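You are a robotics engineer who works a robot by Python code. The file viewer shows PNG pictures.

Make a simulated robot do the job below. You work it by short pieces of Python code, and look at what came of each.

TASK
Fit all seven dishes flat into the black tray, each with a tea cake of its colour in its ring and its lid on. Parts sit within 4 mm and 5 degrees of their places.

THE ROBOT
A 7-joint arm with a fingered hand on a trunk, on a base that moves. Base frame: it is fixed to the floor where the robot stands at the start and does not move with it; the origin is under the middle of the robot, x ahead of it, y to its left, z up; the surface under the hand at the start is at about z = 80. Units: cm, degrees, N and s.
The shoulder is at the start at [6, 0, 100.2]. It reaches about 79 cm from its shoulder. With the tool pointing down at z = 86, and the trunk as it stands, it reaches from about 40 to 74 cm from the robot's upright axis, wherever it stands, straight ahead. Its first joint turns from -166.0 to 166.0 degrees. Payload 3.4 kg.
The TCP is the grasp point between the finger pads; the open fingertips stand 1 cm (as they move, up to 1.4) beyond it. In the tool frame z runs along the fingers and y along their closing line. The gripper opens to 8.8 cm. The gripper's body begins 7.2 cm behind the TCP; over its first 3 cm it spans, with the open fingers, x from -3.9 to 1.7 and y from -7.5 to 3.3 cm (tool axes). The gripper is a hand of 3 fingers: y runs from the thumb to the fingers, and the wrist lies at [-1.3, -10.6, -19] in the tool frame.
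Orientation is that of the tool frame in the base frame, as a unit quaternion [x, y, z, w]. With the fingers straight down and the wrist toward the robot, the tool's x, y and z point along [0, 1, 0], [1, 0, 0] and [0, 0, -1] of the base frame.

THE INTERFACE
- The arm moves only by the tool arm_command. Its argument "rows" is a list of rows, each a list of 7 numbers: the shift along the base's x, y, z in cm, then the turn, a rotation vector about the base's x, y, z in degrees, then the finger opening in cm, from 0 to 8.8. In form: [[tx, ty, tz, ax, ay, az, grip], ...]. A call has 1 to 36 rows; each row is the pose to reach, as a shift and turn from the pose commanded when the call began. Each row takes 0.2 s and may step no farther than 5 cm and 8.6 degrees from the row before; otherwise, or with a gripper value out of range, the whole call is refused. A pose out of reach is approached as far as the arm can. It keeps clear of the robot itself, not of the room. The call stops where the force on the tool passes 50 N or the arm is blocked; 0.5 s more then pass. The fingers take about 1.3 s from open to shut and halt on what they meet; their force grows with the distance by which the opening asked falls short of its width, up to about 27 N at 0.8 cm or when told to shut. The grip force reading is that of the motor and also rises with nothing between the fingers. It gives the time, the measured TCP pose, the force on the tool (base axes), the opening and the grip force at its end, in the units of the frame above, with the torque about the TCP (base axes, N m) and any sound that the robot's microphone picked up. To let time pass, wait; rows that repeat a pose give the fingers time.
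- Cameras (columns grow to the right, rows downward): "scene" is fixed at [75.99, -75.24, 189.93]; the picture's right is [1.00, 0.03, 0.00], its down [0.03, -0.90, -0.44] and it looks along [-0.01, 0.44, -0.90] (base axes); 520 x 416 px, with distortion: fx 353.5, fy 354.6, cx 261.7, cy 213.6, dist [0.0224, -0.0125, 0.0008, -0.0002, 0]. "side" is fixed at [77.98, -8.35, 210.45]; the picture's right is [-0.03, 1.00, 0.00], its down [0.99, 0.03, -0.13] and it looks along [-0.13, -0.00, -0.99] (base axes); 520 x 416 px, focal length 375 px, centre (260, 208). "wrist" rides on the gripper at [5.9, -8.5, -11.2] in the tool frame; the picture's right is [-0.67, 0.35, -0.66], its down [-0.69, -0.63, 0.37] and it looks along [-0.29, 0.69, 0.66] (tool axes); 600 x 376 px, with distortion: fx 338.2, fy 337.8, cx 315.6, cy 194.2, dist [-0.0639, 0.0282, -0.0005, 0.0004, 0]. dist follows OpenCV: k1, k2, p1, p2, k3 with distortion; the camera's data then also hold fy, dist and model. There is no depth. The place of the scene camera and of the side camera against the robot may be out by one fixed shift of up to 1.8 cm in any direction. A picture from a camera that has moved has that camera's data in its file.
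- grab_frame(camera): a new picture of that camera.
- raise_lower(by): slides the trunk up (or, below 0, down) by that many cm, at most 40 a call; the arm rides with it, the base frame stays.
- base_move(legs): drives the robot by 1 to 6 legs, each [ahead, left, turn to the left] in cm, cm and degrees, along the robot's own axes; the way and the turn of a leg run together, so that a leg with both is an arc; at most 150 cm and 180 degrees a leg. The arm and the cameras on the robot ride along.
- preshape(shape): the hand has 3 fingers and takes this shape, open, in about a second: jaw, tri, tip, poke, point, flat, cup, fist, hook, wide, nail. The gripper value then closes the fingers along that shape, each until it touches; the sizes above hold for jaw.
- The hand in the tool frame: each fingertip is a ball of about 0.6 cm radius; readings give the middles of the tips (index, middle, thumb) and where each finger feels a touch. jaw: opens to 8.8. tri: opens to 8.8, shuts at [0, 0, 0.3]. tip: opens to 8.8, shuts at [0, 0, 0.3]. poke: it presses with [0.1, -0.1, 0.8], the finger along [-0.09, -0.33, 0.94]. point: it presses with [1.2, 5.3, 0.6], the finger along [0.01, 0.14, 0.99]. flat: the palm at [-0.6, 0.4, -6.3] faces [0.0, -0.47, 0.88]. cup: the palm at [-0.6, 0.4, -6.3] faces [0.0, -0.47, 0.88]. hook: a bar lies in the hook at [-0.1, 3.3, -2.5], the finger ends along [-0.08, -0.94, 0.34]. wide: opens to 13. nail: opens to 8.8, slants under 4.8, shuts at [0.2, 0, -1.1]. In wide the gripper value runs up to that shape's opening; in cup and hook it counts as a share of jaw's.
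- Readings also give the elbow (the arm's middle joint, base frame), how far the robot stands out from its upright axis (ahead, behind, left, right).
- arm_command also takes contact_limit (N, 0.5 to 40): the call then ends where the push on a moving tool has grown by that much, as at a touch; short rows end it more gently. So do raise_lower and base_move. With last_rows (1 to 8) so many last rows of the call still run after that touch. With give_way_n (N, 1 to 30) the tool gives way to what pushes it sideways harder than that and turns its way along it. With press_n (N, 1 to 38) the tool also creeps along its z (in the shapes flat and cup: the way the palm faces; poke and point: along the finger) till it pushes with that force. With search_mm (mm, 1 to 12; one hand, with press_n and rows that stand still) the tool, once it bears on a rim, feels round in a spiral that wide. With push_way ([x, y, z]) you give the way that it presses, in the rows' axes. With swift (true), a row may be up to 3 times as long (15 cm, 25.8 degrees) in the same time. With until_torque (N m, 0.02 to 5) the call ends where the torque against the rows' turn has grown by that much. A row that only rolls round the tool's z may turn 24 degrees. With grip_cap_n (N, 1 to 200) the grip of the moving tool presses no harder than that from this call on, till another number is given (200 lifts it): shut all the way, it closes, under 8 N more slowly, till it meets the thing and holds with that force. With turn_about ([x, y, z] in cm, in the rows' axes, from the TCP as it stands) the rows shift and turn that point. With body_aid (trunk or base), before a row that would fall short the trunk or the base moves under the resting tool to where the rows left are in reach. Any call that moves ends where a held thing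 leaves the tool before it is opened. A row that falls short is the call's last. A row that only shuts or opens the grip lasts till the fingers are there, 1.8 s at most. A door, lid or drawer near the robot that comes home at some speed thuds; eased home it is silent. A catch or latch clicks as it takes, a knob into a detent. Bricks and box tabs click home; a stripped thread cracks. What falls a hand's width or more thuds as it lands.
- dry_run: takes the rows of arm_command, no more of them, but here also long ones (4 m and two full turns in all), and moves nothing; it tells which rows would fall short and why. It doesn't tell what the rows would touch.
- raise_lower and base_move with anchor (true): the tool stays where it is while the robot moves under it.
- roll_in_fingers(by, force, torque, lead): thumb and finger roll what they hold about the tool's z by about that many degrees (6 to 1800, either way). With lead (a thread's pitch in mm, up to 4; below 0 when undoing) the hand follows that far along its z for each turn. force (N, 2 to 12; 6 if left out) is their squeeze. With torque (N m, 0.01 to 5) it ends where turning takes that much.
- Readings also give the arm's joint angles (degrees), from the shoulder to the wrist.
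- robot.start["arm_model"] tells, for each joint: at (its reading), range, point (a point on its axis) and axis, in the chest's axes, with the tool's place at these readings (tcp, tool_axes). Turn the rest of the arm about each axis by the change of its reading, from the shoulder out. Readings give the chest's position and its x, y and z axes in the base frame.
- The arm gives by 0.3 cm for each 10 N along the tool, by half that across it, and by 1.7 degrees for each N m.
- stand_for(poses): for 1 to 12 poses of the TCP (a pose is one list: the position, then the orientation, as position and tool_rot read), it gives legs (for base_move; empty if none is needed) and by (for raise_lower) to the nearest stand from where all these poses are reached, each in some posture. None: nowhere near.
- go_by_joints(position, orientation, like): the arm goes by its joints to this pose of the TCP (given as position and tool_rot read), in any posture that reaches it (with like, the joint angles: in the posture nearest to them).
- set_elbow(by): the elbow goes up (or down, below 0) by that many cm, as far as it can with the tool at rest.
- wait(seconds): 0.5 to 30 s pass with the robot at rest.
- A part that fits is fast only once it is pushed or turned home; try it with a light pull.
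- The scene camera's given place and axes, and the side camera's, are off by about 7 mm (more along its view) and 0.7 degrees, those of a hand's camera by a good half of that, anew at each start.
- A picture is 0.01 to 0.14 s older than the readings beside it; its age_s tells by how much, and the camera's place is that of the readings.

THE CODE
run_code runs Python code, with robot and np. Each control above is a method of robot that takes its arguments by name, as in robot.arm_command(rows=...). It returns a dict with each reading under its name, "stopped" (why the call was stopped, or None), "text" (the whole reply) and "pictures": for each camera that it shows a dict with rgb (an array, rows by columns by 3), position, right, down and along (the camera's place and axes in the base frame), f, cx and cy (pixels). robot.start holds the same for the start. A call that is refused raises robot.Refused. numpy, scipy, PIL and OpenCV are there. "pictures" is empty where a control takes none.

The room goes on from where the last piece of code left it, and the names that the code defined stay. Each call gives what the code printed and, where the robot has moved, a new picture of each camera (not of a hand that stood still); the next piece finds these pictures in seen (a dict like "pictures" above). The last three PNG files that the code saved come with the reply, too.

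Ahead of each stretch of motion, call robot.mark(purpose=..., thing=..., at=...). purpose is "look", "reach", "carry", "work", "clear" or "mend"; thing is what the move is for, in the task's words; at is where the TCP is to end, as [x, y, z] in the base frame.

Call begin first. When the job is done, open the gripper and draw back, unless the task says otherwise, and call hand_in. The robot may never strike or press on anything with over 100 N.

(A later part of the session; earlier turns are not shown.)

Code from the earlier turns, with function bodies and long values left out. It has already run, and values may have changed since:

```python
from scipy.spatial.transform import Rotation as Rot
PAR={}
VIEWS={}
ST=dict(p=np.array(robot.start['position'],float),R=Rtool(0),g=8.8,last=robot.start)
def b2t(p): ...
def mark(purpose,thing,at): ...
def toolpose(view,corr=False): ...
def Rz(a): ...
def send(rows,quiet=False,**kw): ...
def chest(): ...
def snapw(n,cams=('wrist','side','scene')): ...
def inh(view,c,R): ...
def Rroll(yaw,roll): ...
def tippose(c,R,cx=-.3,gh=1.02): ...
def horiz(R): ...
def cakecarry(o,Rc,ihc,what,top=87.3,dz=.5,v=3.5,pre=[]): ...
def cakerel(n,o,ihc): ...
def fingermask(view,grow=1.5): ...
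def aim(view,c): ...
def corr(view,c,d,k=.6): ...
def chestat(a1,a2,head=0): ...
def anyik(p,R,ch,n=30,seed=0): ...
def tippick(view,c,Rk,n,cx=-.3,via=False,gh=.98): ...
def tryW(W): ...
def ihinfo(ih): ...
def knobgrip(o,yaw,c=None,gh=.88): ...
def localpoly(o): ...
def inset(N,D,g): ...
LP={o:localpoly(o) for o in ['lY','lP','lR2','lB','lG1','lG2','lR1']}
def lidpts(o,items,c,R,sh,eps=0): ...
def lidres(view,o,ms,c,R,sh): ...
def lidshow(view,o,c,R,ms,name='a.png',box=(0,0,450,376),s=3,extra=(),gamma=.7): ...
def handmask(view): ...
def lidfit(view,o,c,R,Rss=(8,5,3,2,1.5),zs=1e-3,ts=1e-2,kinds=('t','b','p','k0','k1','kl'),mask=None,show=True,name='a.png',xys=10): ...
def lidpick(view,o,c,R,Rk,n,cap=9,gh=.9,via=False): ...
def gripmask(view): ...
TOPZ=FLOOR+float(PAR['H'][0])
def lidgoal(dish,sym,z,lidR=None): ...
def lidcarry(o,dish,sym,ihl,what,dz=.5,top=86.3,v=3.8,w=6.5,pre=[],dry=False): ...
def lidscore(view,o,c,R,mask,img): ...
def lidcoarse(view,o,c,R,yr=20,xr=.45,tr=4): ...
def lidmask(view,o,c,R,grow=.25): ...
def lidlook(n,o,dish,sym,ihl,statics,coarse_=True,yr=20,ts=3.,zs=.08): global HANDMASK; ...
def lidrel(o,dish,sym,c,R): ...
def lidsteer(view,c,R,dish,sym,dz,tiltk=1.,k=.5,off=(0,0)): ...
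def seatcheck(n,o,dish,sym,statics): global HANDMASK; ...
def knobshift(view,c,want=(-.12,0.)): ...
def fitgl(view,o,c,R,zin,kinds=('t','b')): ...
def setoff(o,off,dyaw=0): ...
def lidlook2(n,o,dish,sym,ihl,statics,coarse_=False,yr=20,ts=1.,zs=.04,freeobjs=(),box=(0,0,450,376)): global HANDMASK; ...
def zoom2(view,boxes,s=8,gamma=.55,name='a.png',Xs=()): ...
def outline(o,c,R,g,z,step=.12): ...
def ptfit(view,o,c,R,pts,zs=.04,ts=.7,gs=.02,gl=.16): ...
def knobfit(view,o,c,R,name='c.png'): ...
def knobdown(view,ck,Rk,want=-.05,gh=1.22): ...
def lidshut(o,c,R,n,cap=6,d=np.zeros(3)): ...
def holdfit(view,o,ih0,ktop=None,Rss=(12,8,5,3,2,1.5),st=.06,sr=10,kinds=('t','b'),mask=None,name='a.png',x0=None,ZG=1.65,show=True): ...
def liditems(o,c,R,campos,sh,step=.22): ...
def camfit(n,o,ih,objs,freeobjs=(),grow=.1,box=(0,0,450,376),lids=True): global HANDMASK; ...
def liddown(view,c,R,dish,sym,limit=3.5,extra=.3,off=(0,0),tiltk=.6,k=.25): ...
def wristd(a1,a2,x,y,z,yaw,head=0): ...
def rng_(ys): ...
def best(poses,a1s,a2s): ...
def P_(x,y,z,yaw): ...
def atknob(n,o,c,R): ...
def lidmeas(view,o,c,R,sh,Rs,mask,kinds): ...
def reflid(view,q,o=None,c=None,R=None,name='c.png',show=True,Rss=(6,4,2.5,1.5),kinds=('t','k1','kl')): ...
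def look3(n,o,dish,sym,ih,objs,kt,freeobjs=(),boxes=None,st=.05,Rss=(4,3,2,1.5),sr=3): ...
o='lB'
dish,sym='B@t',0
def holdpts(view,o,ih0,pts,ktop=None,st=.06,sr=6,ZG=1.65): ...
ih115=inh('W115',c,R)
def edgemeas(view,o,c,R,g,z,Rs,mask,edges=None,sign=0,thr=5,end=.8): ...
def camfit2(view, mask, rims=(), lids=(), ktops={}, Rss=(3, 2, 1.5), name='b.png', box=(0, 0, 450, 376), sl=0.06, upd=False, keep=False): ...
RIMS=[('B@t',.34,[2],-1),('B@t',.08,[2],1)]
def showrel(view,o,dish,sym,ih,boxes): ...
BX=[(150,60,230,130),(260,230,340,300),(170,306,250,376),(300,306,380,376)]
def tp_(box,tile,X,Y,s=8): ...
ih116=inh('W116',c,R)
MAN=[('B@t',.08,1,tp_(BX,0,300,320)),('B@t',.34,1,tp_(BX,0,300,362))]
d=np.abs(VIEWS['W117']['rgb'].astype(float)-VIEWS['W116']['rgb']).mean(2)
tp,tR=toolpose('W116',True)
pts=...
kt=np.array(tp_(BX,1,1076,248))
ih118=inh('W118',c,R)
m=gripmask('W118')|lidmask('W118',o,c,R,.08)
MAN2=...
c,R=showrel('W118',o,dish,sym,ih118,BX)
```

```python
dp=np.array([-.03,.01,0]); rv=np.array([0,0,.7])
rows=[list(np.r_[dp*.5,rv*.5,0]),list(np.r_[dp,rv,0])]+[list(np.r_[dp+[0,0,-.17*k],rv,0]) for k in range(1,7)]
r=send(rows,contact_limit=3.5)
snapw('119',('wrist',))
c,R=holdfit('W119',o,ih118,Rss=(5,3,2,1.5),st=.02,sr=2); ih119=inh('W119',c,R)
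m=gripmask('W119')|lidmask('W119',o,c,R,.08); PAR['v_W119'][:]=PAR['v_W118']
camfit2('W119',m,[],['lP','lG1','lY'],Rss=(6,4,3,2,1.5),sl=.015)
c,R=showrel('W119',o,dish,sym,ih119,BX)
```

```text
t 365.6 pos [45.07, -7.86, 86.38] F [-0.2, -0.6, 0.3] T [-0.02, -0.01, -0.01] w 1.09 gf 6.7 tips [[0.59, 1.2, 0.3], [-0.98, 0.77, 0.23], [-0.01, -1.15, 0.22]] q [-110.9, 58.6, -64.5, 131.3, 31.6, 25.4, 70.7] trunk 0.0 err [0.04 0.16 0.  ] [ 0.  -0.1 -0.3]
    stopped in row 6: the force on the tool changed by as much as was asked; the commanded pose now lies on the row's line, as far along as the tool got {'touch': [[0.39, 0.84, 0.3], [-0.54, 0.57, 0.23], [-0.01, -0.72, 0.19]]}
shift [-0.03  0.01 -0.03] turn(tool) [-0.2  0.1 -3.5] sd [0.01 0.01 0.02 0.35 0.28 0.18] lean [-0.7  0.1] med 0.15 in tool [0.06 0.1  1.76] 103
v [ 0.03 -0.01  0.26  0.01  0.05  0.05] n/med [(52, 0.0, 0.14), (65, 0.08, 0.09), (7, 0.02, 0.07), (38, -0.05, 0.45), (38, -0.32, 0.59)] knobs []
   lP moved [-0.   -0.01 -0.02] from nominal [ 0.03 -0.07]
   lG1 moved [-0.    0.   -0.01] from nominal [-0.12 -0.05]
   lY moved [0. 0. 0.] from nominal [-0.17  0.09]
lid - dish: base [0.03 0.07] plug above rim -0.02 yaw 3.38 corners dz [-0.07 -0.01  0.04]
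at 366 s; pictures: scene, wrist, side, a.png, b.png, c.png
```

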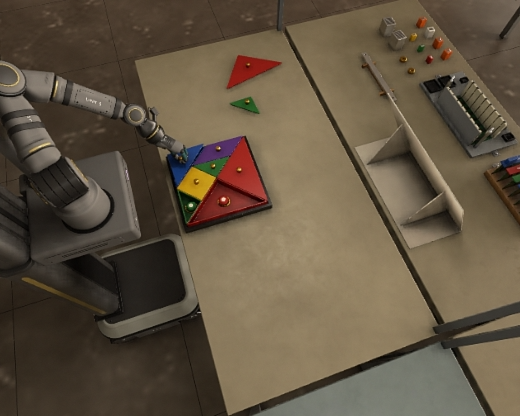

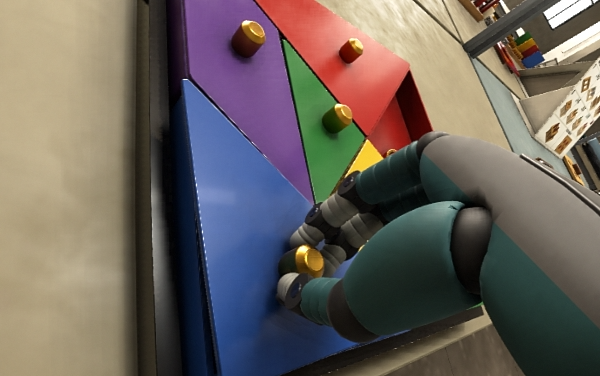

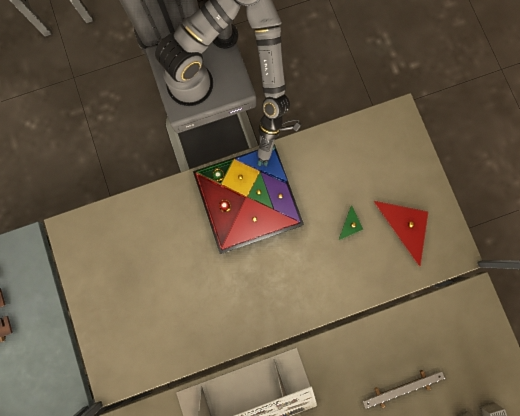

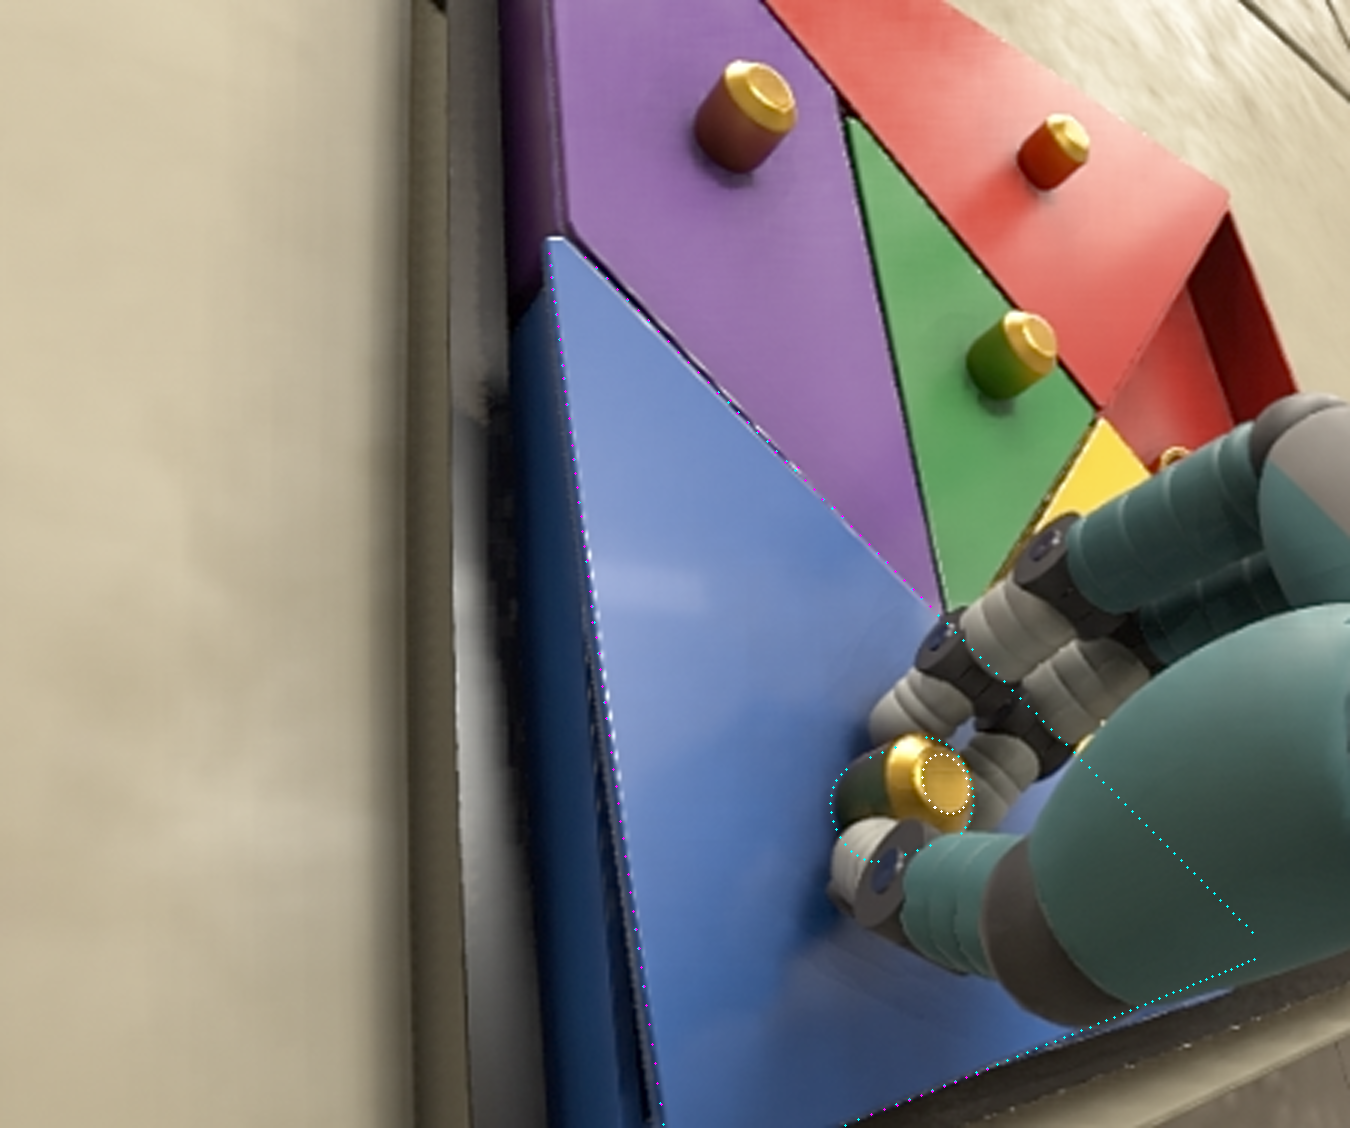

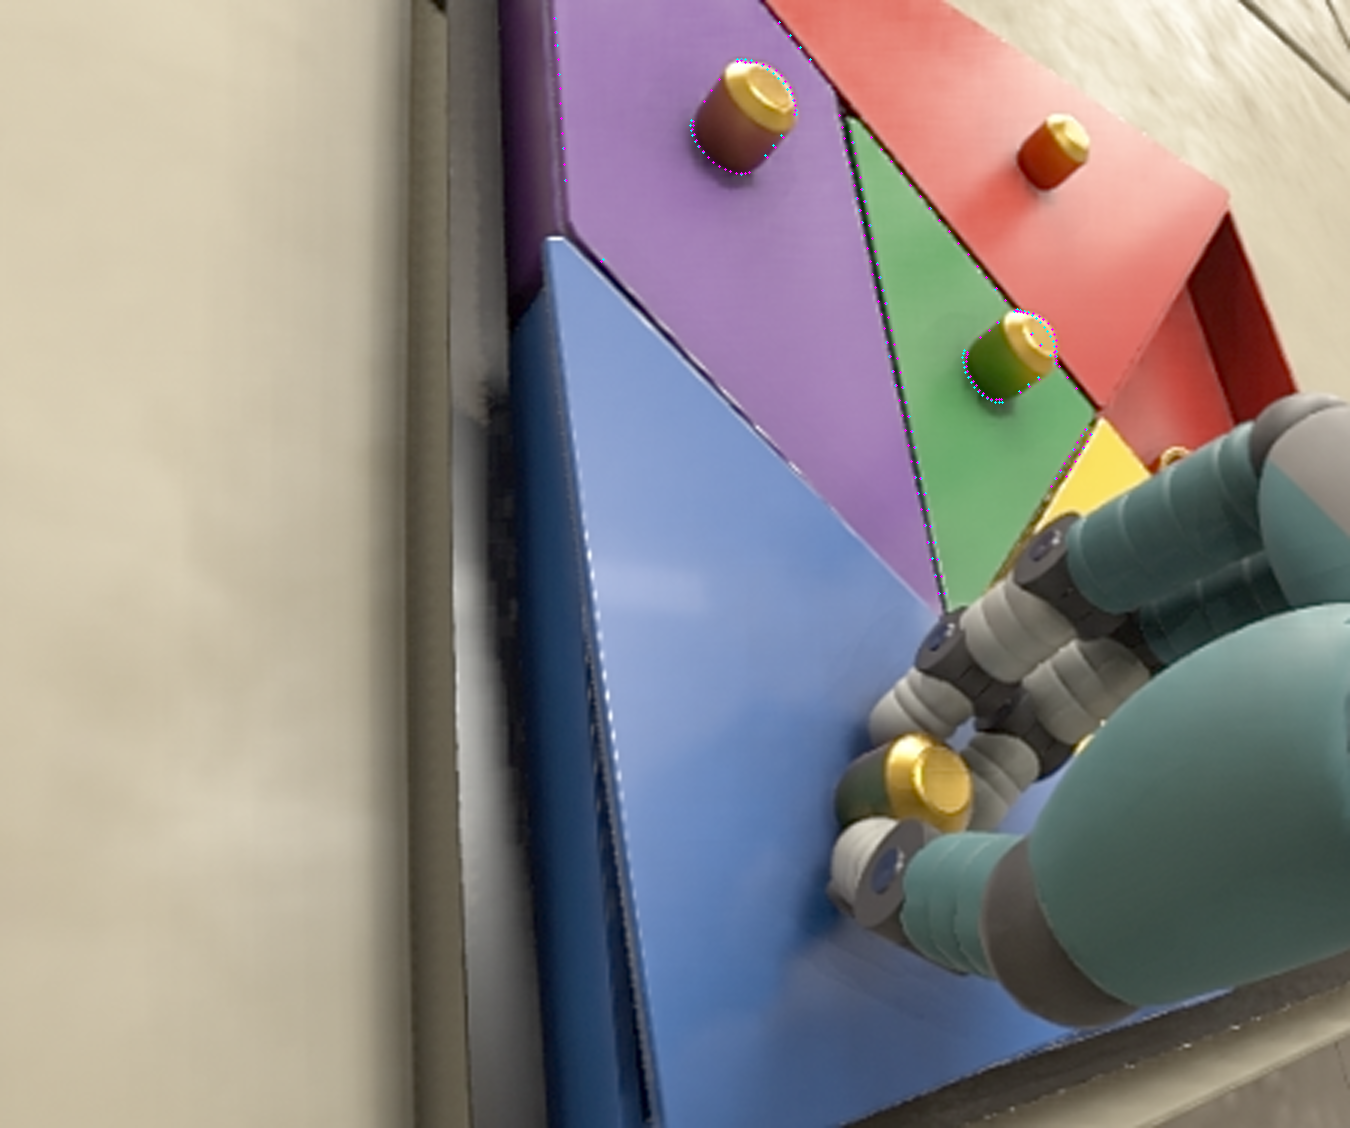

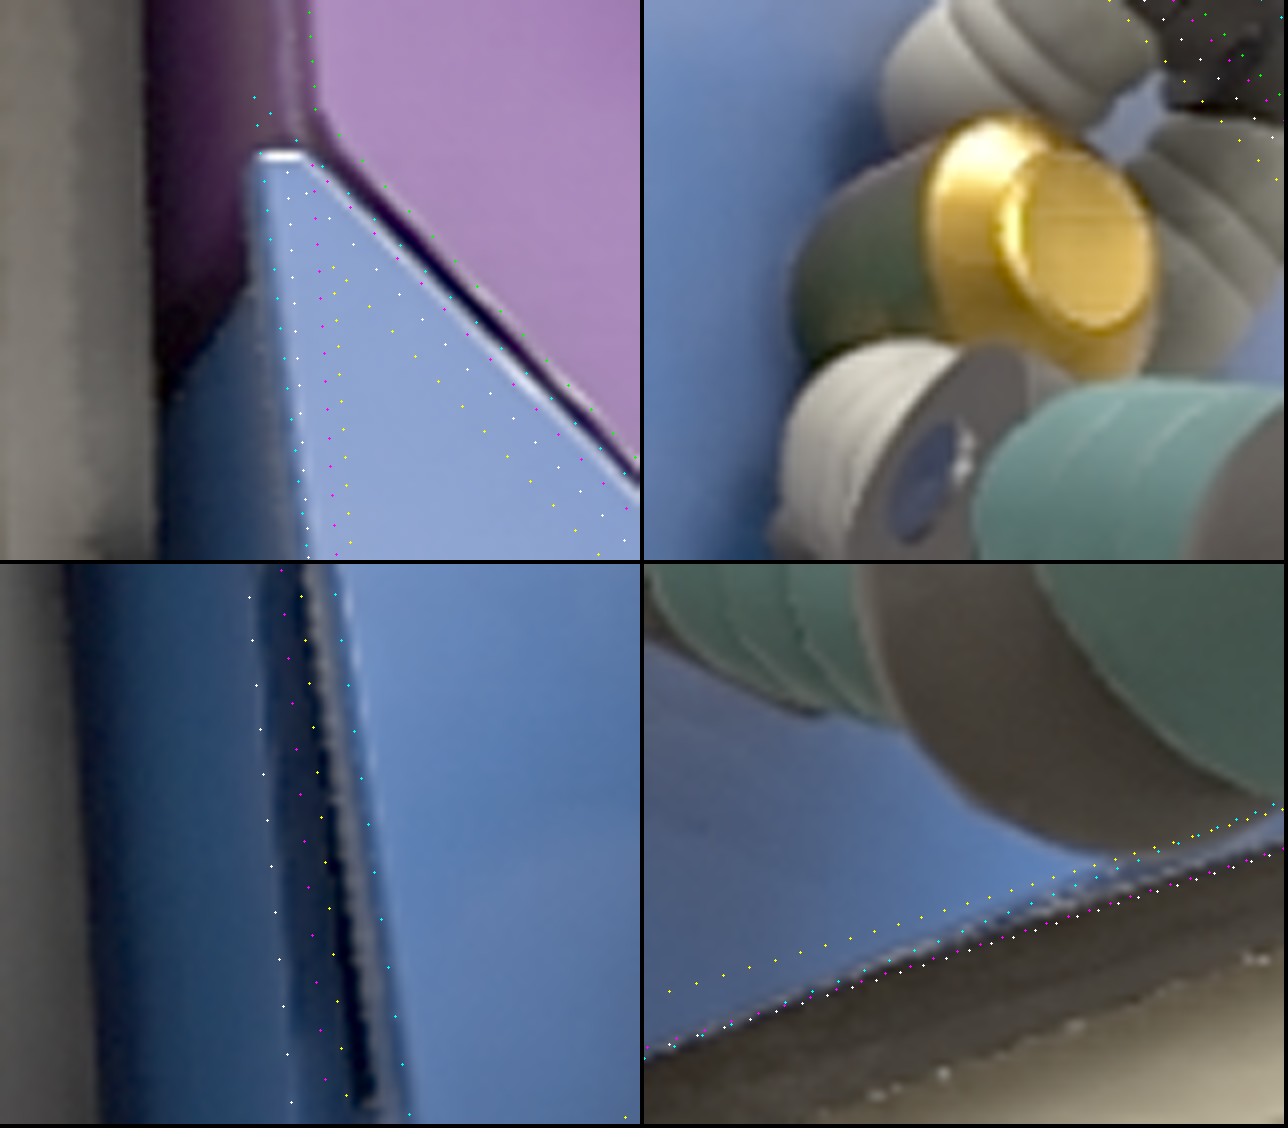

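```python
def lidto(view,c,R,ct,Rt):
    tp,tR=toolpose(view,True); dR=Rt@R.T; return ct+dR@(tp-c)-tp,np.degrees(Rot.from_matrix(dR).as_rotvec())
pd,Rd=lidgoal(dish,sym,TOPZ); ap=Rd[:,0].copy(); print('apex dir',b2t(pd[:2]+ap[:2])-b2t(pd[:2]), inset(*LP[o],.44))
ax=np.cross([0,0,1],ap)
def dipose(off,tilt,z,yaw): return pd-ap*off+[0,0,z],Rot.from_rotvec(ax*np.radians(tilt)).as_matrix()@Rz(yaw)@Rd
d1,r1=lidto('W119',c,R,*dipose(.35,0,.15,.8)); d2,r2=lidto('W119',c,R,*dipose(.35,3.2,-.1,.8))
ct,Rt=dipose(.35,3.2,-.1,.8); lidrel(o,dish,sym,ct,Rt); print(d1.round(2),r1.round(1),d2.round(2),r2.round(1))
mark('mend','lid of the blue dish',ST['p']+[0,0,-.55])
A=np.r_[d1,r1]; B=np.r_[d2,r2]
rows=[list(np.r_[A*[.1,.1,.8,.1,.1,.1],0])]+[list(np.r_[A*[f,f,1,f,f,f],0]) for f in (.4,.75,1)]+[list(np.r_[A+(B-A)*f,0]) for f in (.25,.55,.85,1)]
r=send(rows,contact_limit=3,grip_cap_n=5.5)
snapw('120',('wrist',))
c,R=holdfit('W120',o,ih119,Rss=(8,5,3,2,1.5),st=.02,sr=3); ih120=inh('W120',c,R)
m=gripmask('W120')|lidmask('W120',o,c,R,.08); PAR['v_W120'][:]=PAR['v_W119']
camfit2('W120',m,[],['lP','lG1','lY'],Rss=(6,4,3,2,1.5),sl=.015)
c,R=showrel('W120',o,dish,sym,ih120,BX)
```

```text
apex dir [-0.70629292  0.70791971] [[ 5.16266920e+00 -2.40241681e-15]
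 [-3.65055840e+00  8.81322761e+00]
 [-3.65055840e+00 -8.81322761e+00]]
lid - dish: base [ 0.32 -0.14] plug above rim -0.10 yaw 0.80 corners dz [-0.39  0.11  0.1 ]
[ 0.31 -0.2   0.17] [ 0.1  0.6 -2.6] [ 0.22 -0.16 -0.09] [-1.2 -2.4 -2.6]
t 367.6 pos [45.31, -7.99, 86.38] F [-0.1, -0.3, -0.7] T [0.01, 0.02, -0.02] w 0.95 gf 5.4 tips [[0.59, 1.2, 0.3], [-0.99, 0.9, 0.27], [-0.01, -1.15, 0.22]] q [-112.0, 62.0, -64.7, 129.7, 30.6, 28.3, 74.8] trunk 0.0 err [0.06 0.2  0.09] [-0.2  0.3  0.1]
    None {'touch': [[0.45, 0.78, 0.33], [-0.59, 0.6, 0.32], [0.01, -0.66, 0.25]]}
shift [ 0.01 -0.01  0.01] turn(tool) [0.5 0.4 0.6] sd [0.01 0.01 0.02 0.35 0.27 0.18] lean [-2.1  0.9] med 0.08 in tool [0.09 0.08 1.77] 103
v [ 0.05 -0.19  0.15 -0.03  0.04 -0.01] n/med [(49, -0.05, 0.09), (70, 0.11, 0.15), (16, 0.02, 0.1), (38, -0.23, 0.36), (38, -0.17, 0.54)] knobs []
   lP moved [-0.   -0.   -0.01] from nominal [ 0.03 -0.06]
   lG1 moved [-0.  0. -0.] from nominal [-0.12 -0.05]
   lY moved [ 0. -0.  0.] from nominal [-0.17  0.09]
lid - dish: base [ 0.27 -0.08] plug above rim 0.03 yaw 0.59 corners dz [-0.17  0.17  0.19]
at 368 s; pictures: scene, wrist, side, a.png, b.png, c.png
```

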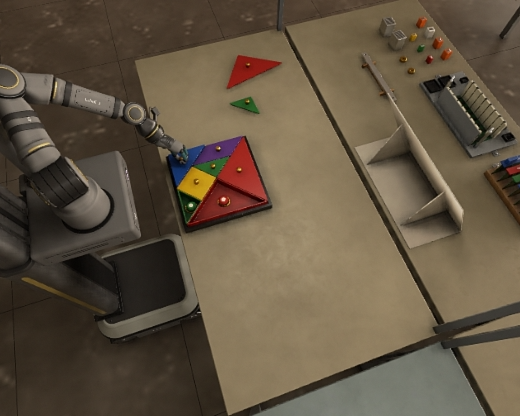

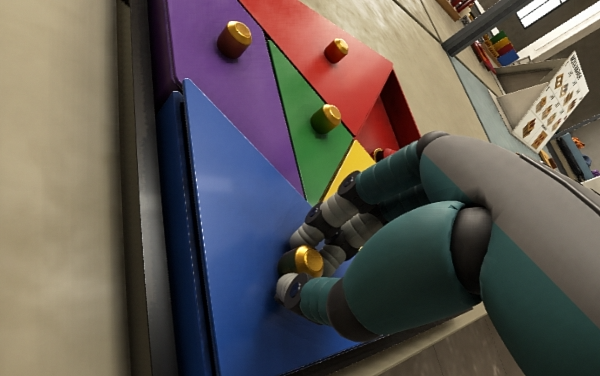

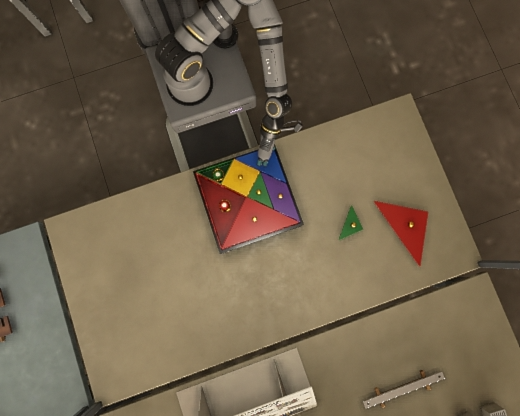

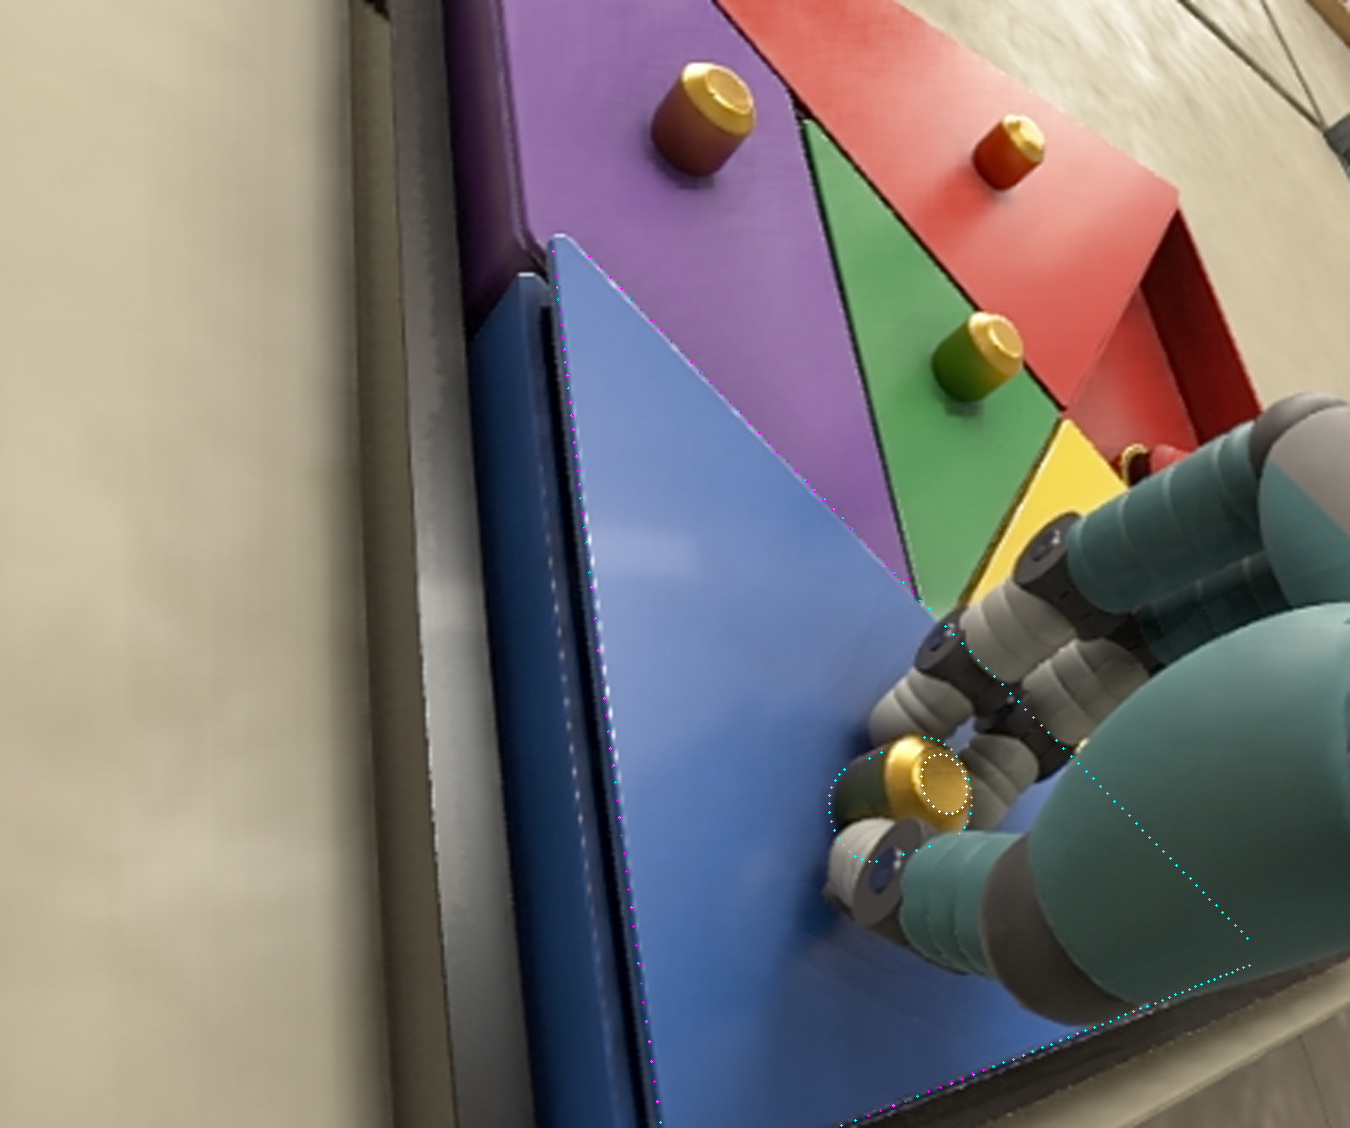

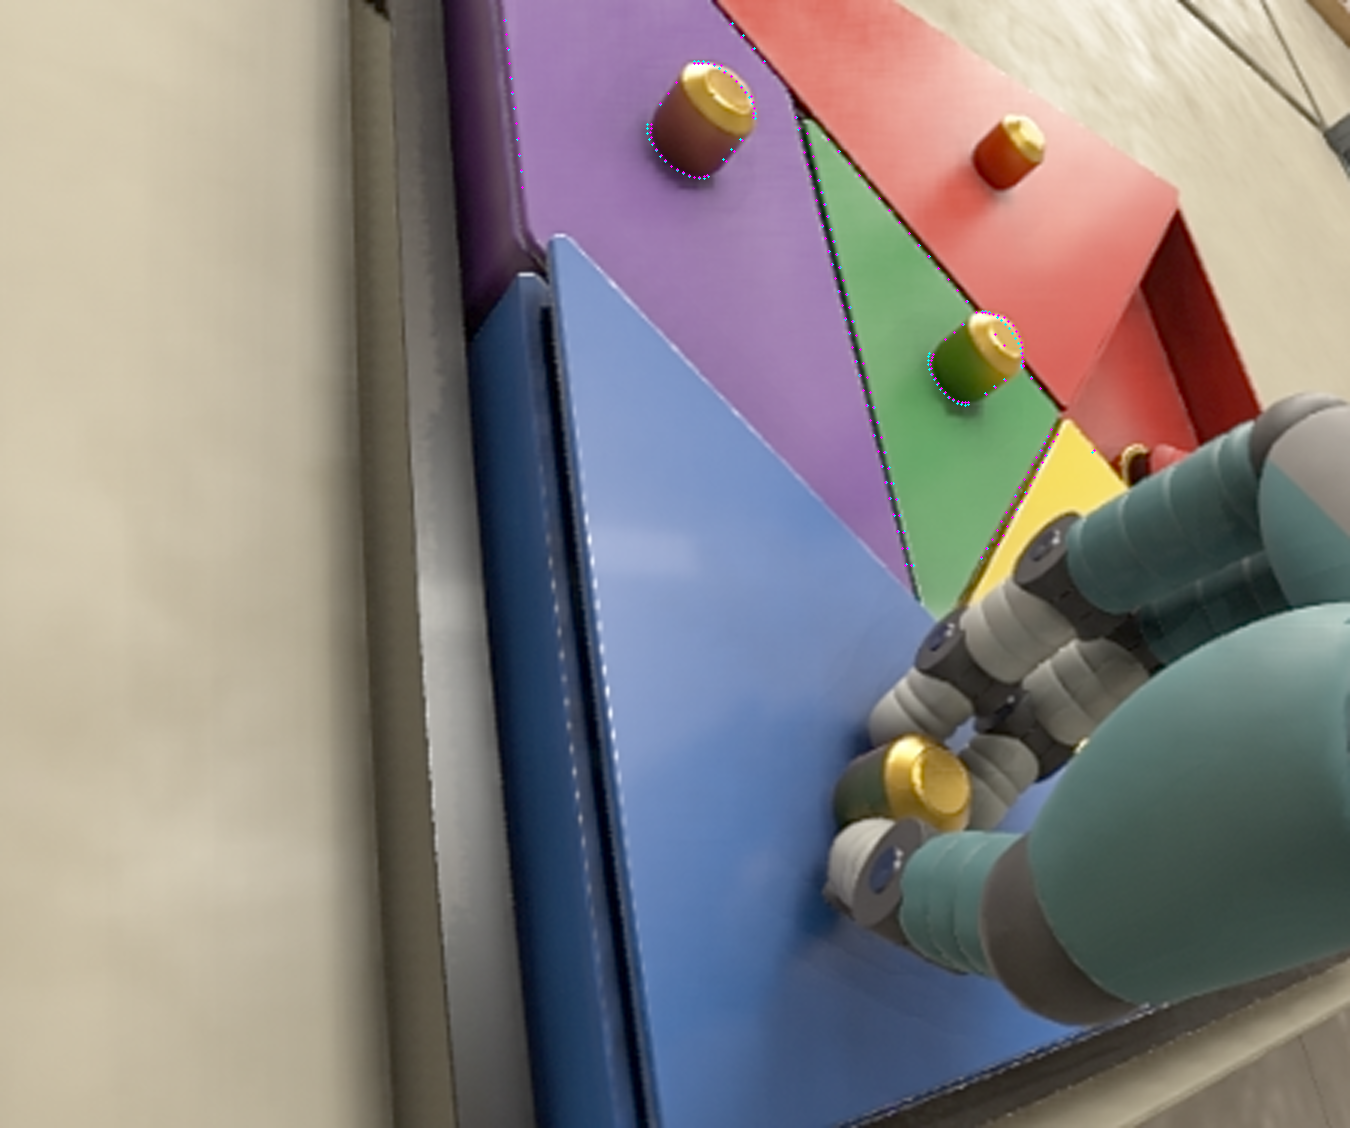

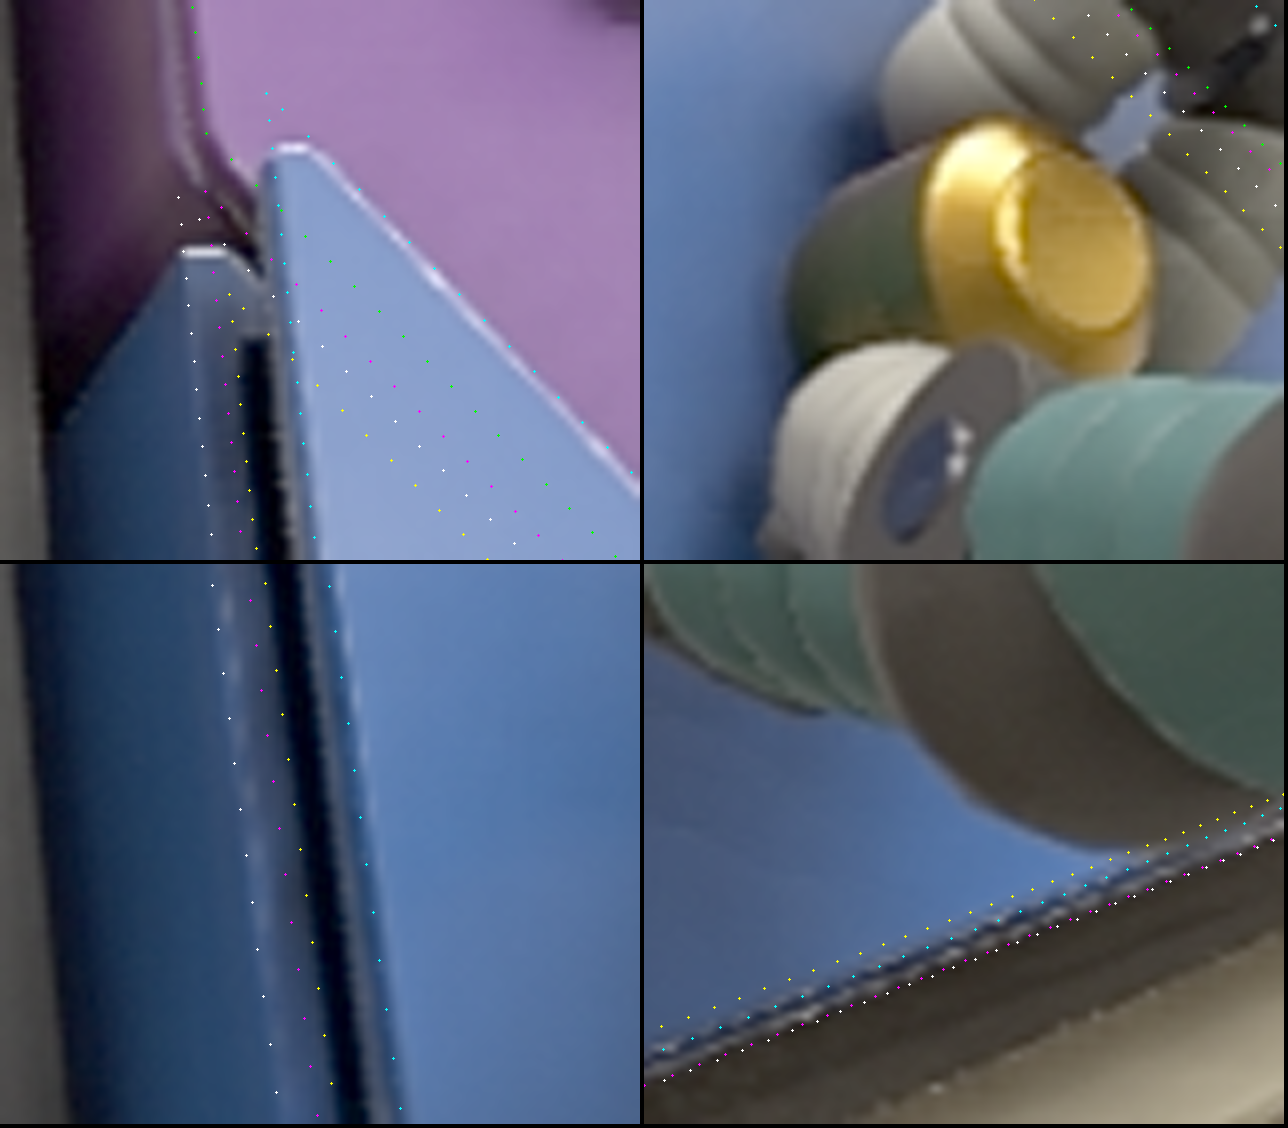

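```python
P=[dipose(.28,2.6,-.1,.2),dipose(.1,2.6,-.11,0),dipose(-.04,2.6,-.12,0),dipose(-.04,2.3,-.2,0),dipose(-.04,1.5,-.33,0),dipose(-.03,.6,-.47,0),dipose(-.02,0,-.62,0),dipose(-.02,0,-.77,0),dipose(-.02,0,-.9,0)]
rows=[list(np.r_[np.concatenate(lidto('W120',c,R,*p)),0]) for p in P]; print(np.round(rows,2))
r=send(rows,contact_limit=3.5)
snapw('121',('wrist',))
c,R=holdfit('W121',o,ih120,Rss=(8,5,3,2,1.5),st=.02,sr=3); ih121=inh('W121',c,R)
m=gripmask('W121')|lidmask('W121',o,c,R,.08); PAR['v_W121'][:]=PAR['v_W120']
camfit2('W121',m,[],['lP','lG1','lY'],Rss=(6,4,3,2,1.5),sl=.015)
c,R=showrel('W121',o,dish,sym,ih121,BX)
```

```text
[[-0.02 -0.03 -0.13 -0.2  -0.25 -0.39  0.  ]
 [-0.19  0.05 -0.14 -0.19 -0.25 -0.59  0.  ]
 [-0.31  0.1  -0.15 -0.19 -0.25 -0.59  0.  ]
 [-0.31  0.1  -0.23 -0.07  0.02 -0.59  0.  ]
 [-0.28  0.09 -0.36  0.25  0.76 -0.59  0.  ]
 [-0.25  0.07 -0.5   0.62  1.58 -0.59  0.  ]
 [-0.22  0.06 -0.65  0.86  2.13 -0.59  0.  ]
 [-0.22  0.06 -0.8   0.86  2.13 -0.59  0.  ]
 [-0.22  0.06 -0.93  0.86  2.13 -0.59  0.  ]]
t 370.0 pos [45.02, -7.95, 85.79] F [-0.3, 0.0, 0.4] T [-0.01, 0.02, -0.01] w 0.81 gf 5.6 tips [[0.52, 1.1, 0.3], [-0.99, 0.9, 0.27], [-0.08, -1.08, 0.36]] q [-109.0, 58.5, -62.4, 129.6, 27.1, 26.9, 77.2] trunk 0.1 err [-0.    0.17  0.  ] [-0.1  0.1  0.1]
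    stopped in row 9: the force on the tool changed by as much as was asked; the commanded pose now lies on the row's line, as far along as the tool got {'touch': [[0.36, 0.84, 0.29], [-0.5, 0.59, 0.27], [-0.01, -0.64, 0.29]]}
shift [ 0.   -0.02 -0.  ] turn(tool) [-0.4  0.5 -0.7] sd [0.01 0.01 0.02 0.35 0.27 0.18] lean [-0.8 -0.2] med 0.19 in tool [0.1  0.07 1.77] 104
v [-0.02 -0.12  0.17  0.06  0.1   0.11] n/med [(68, 0.05, 0.17), (72, 0.07, 0.13), (15, 0.08, 0.08), (38, -0.28, 0.41), (37, -0.3, 0.59)] knobs []
   lP moved [-0.01 -0.01 -0.05] from nominal [ 0.02 -0.07]
   lG1 moved [ 0.    0.01 -0.01] from nominal [-0.12 -0.05]
   lY moved [0. 0. 0.] from nominal [-0.16  0.09]
lid - dish: base [0.   0.04] plug above rim -0.58 yaw 0.69 corners dz [-0.62 -0.61 -0.48]
at 370 s; pictures: scene, wrist, side, a.png, b.png, c.png
```

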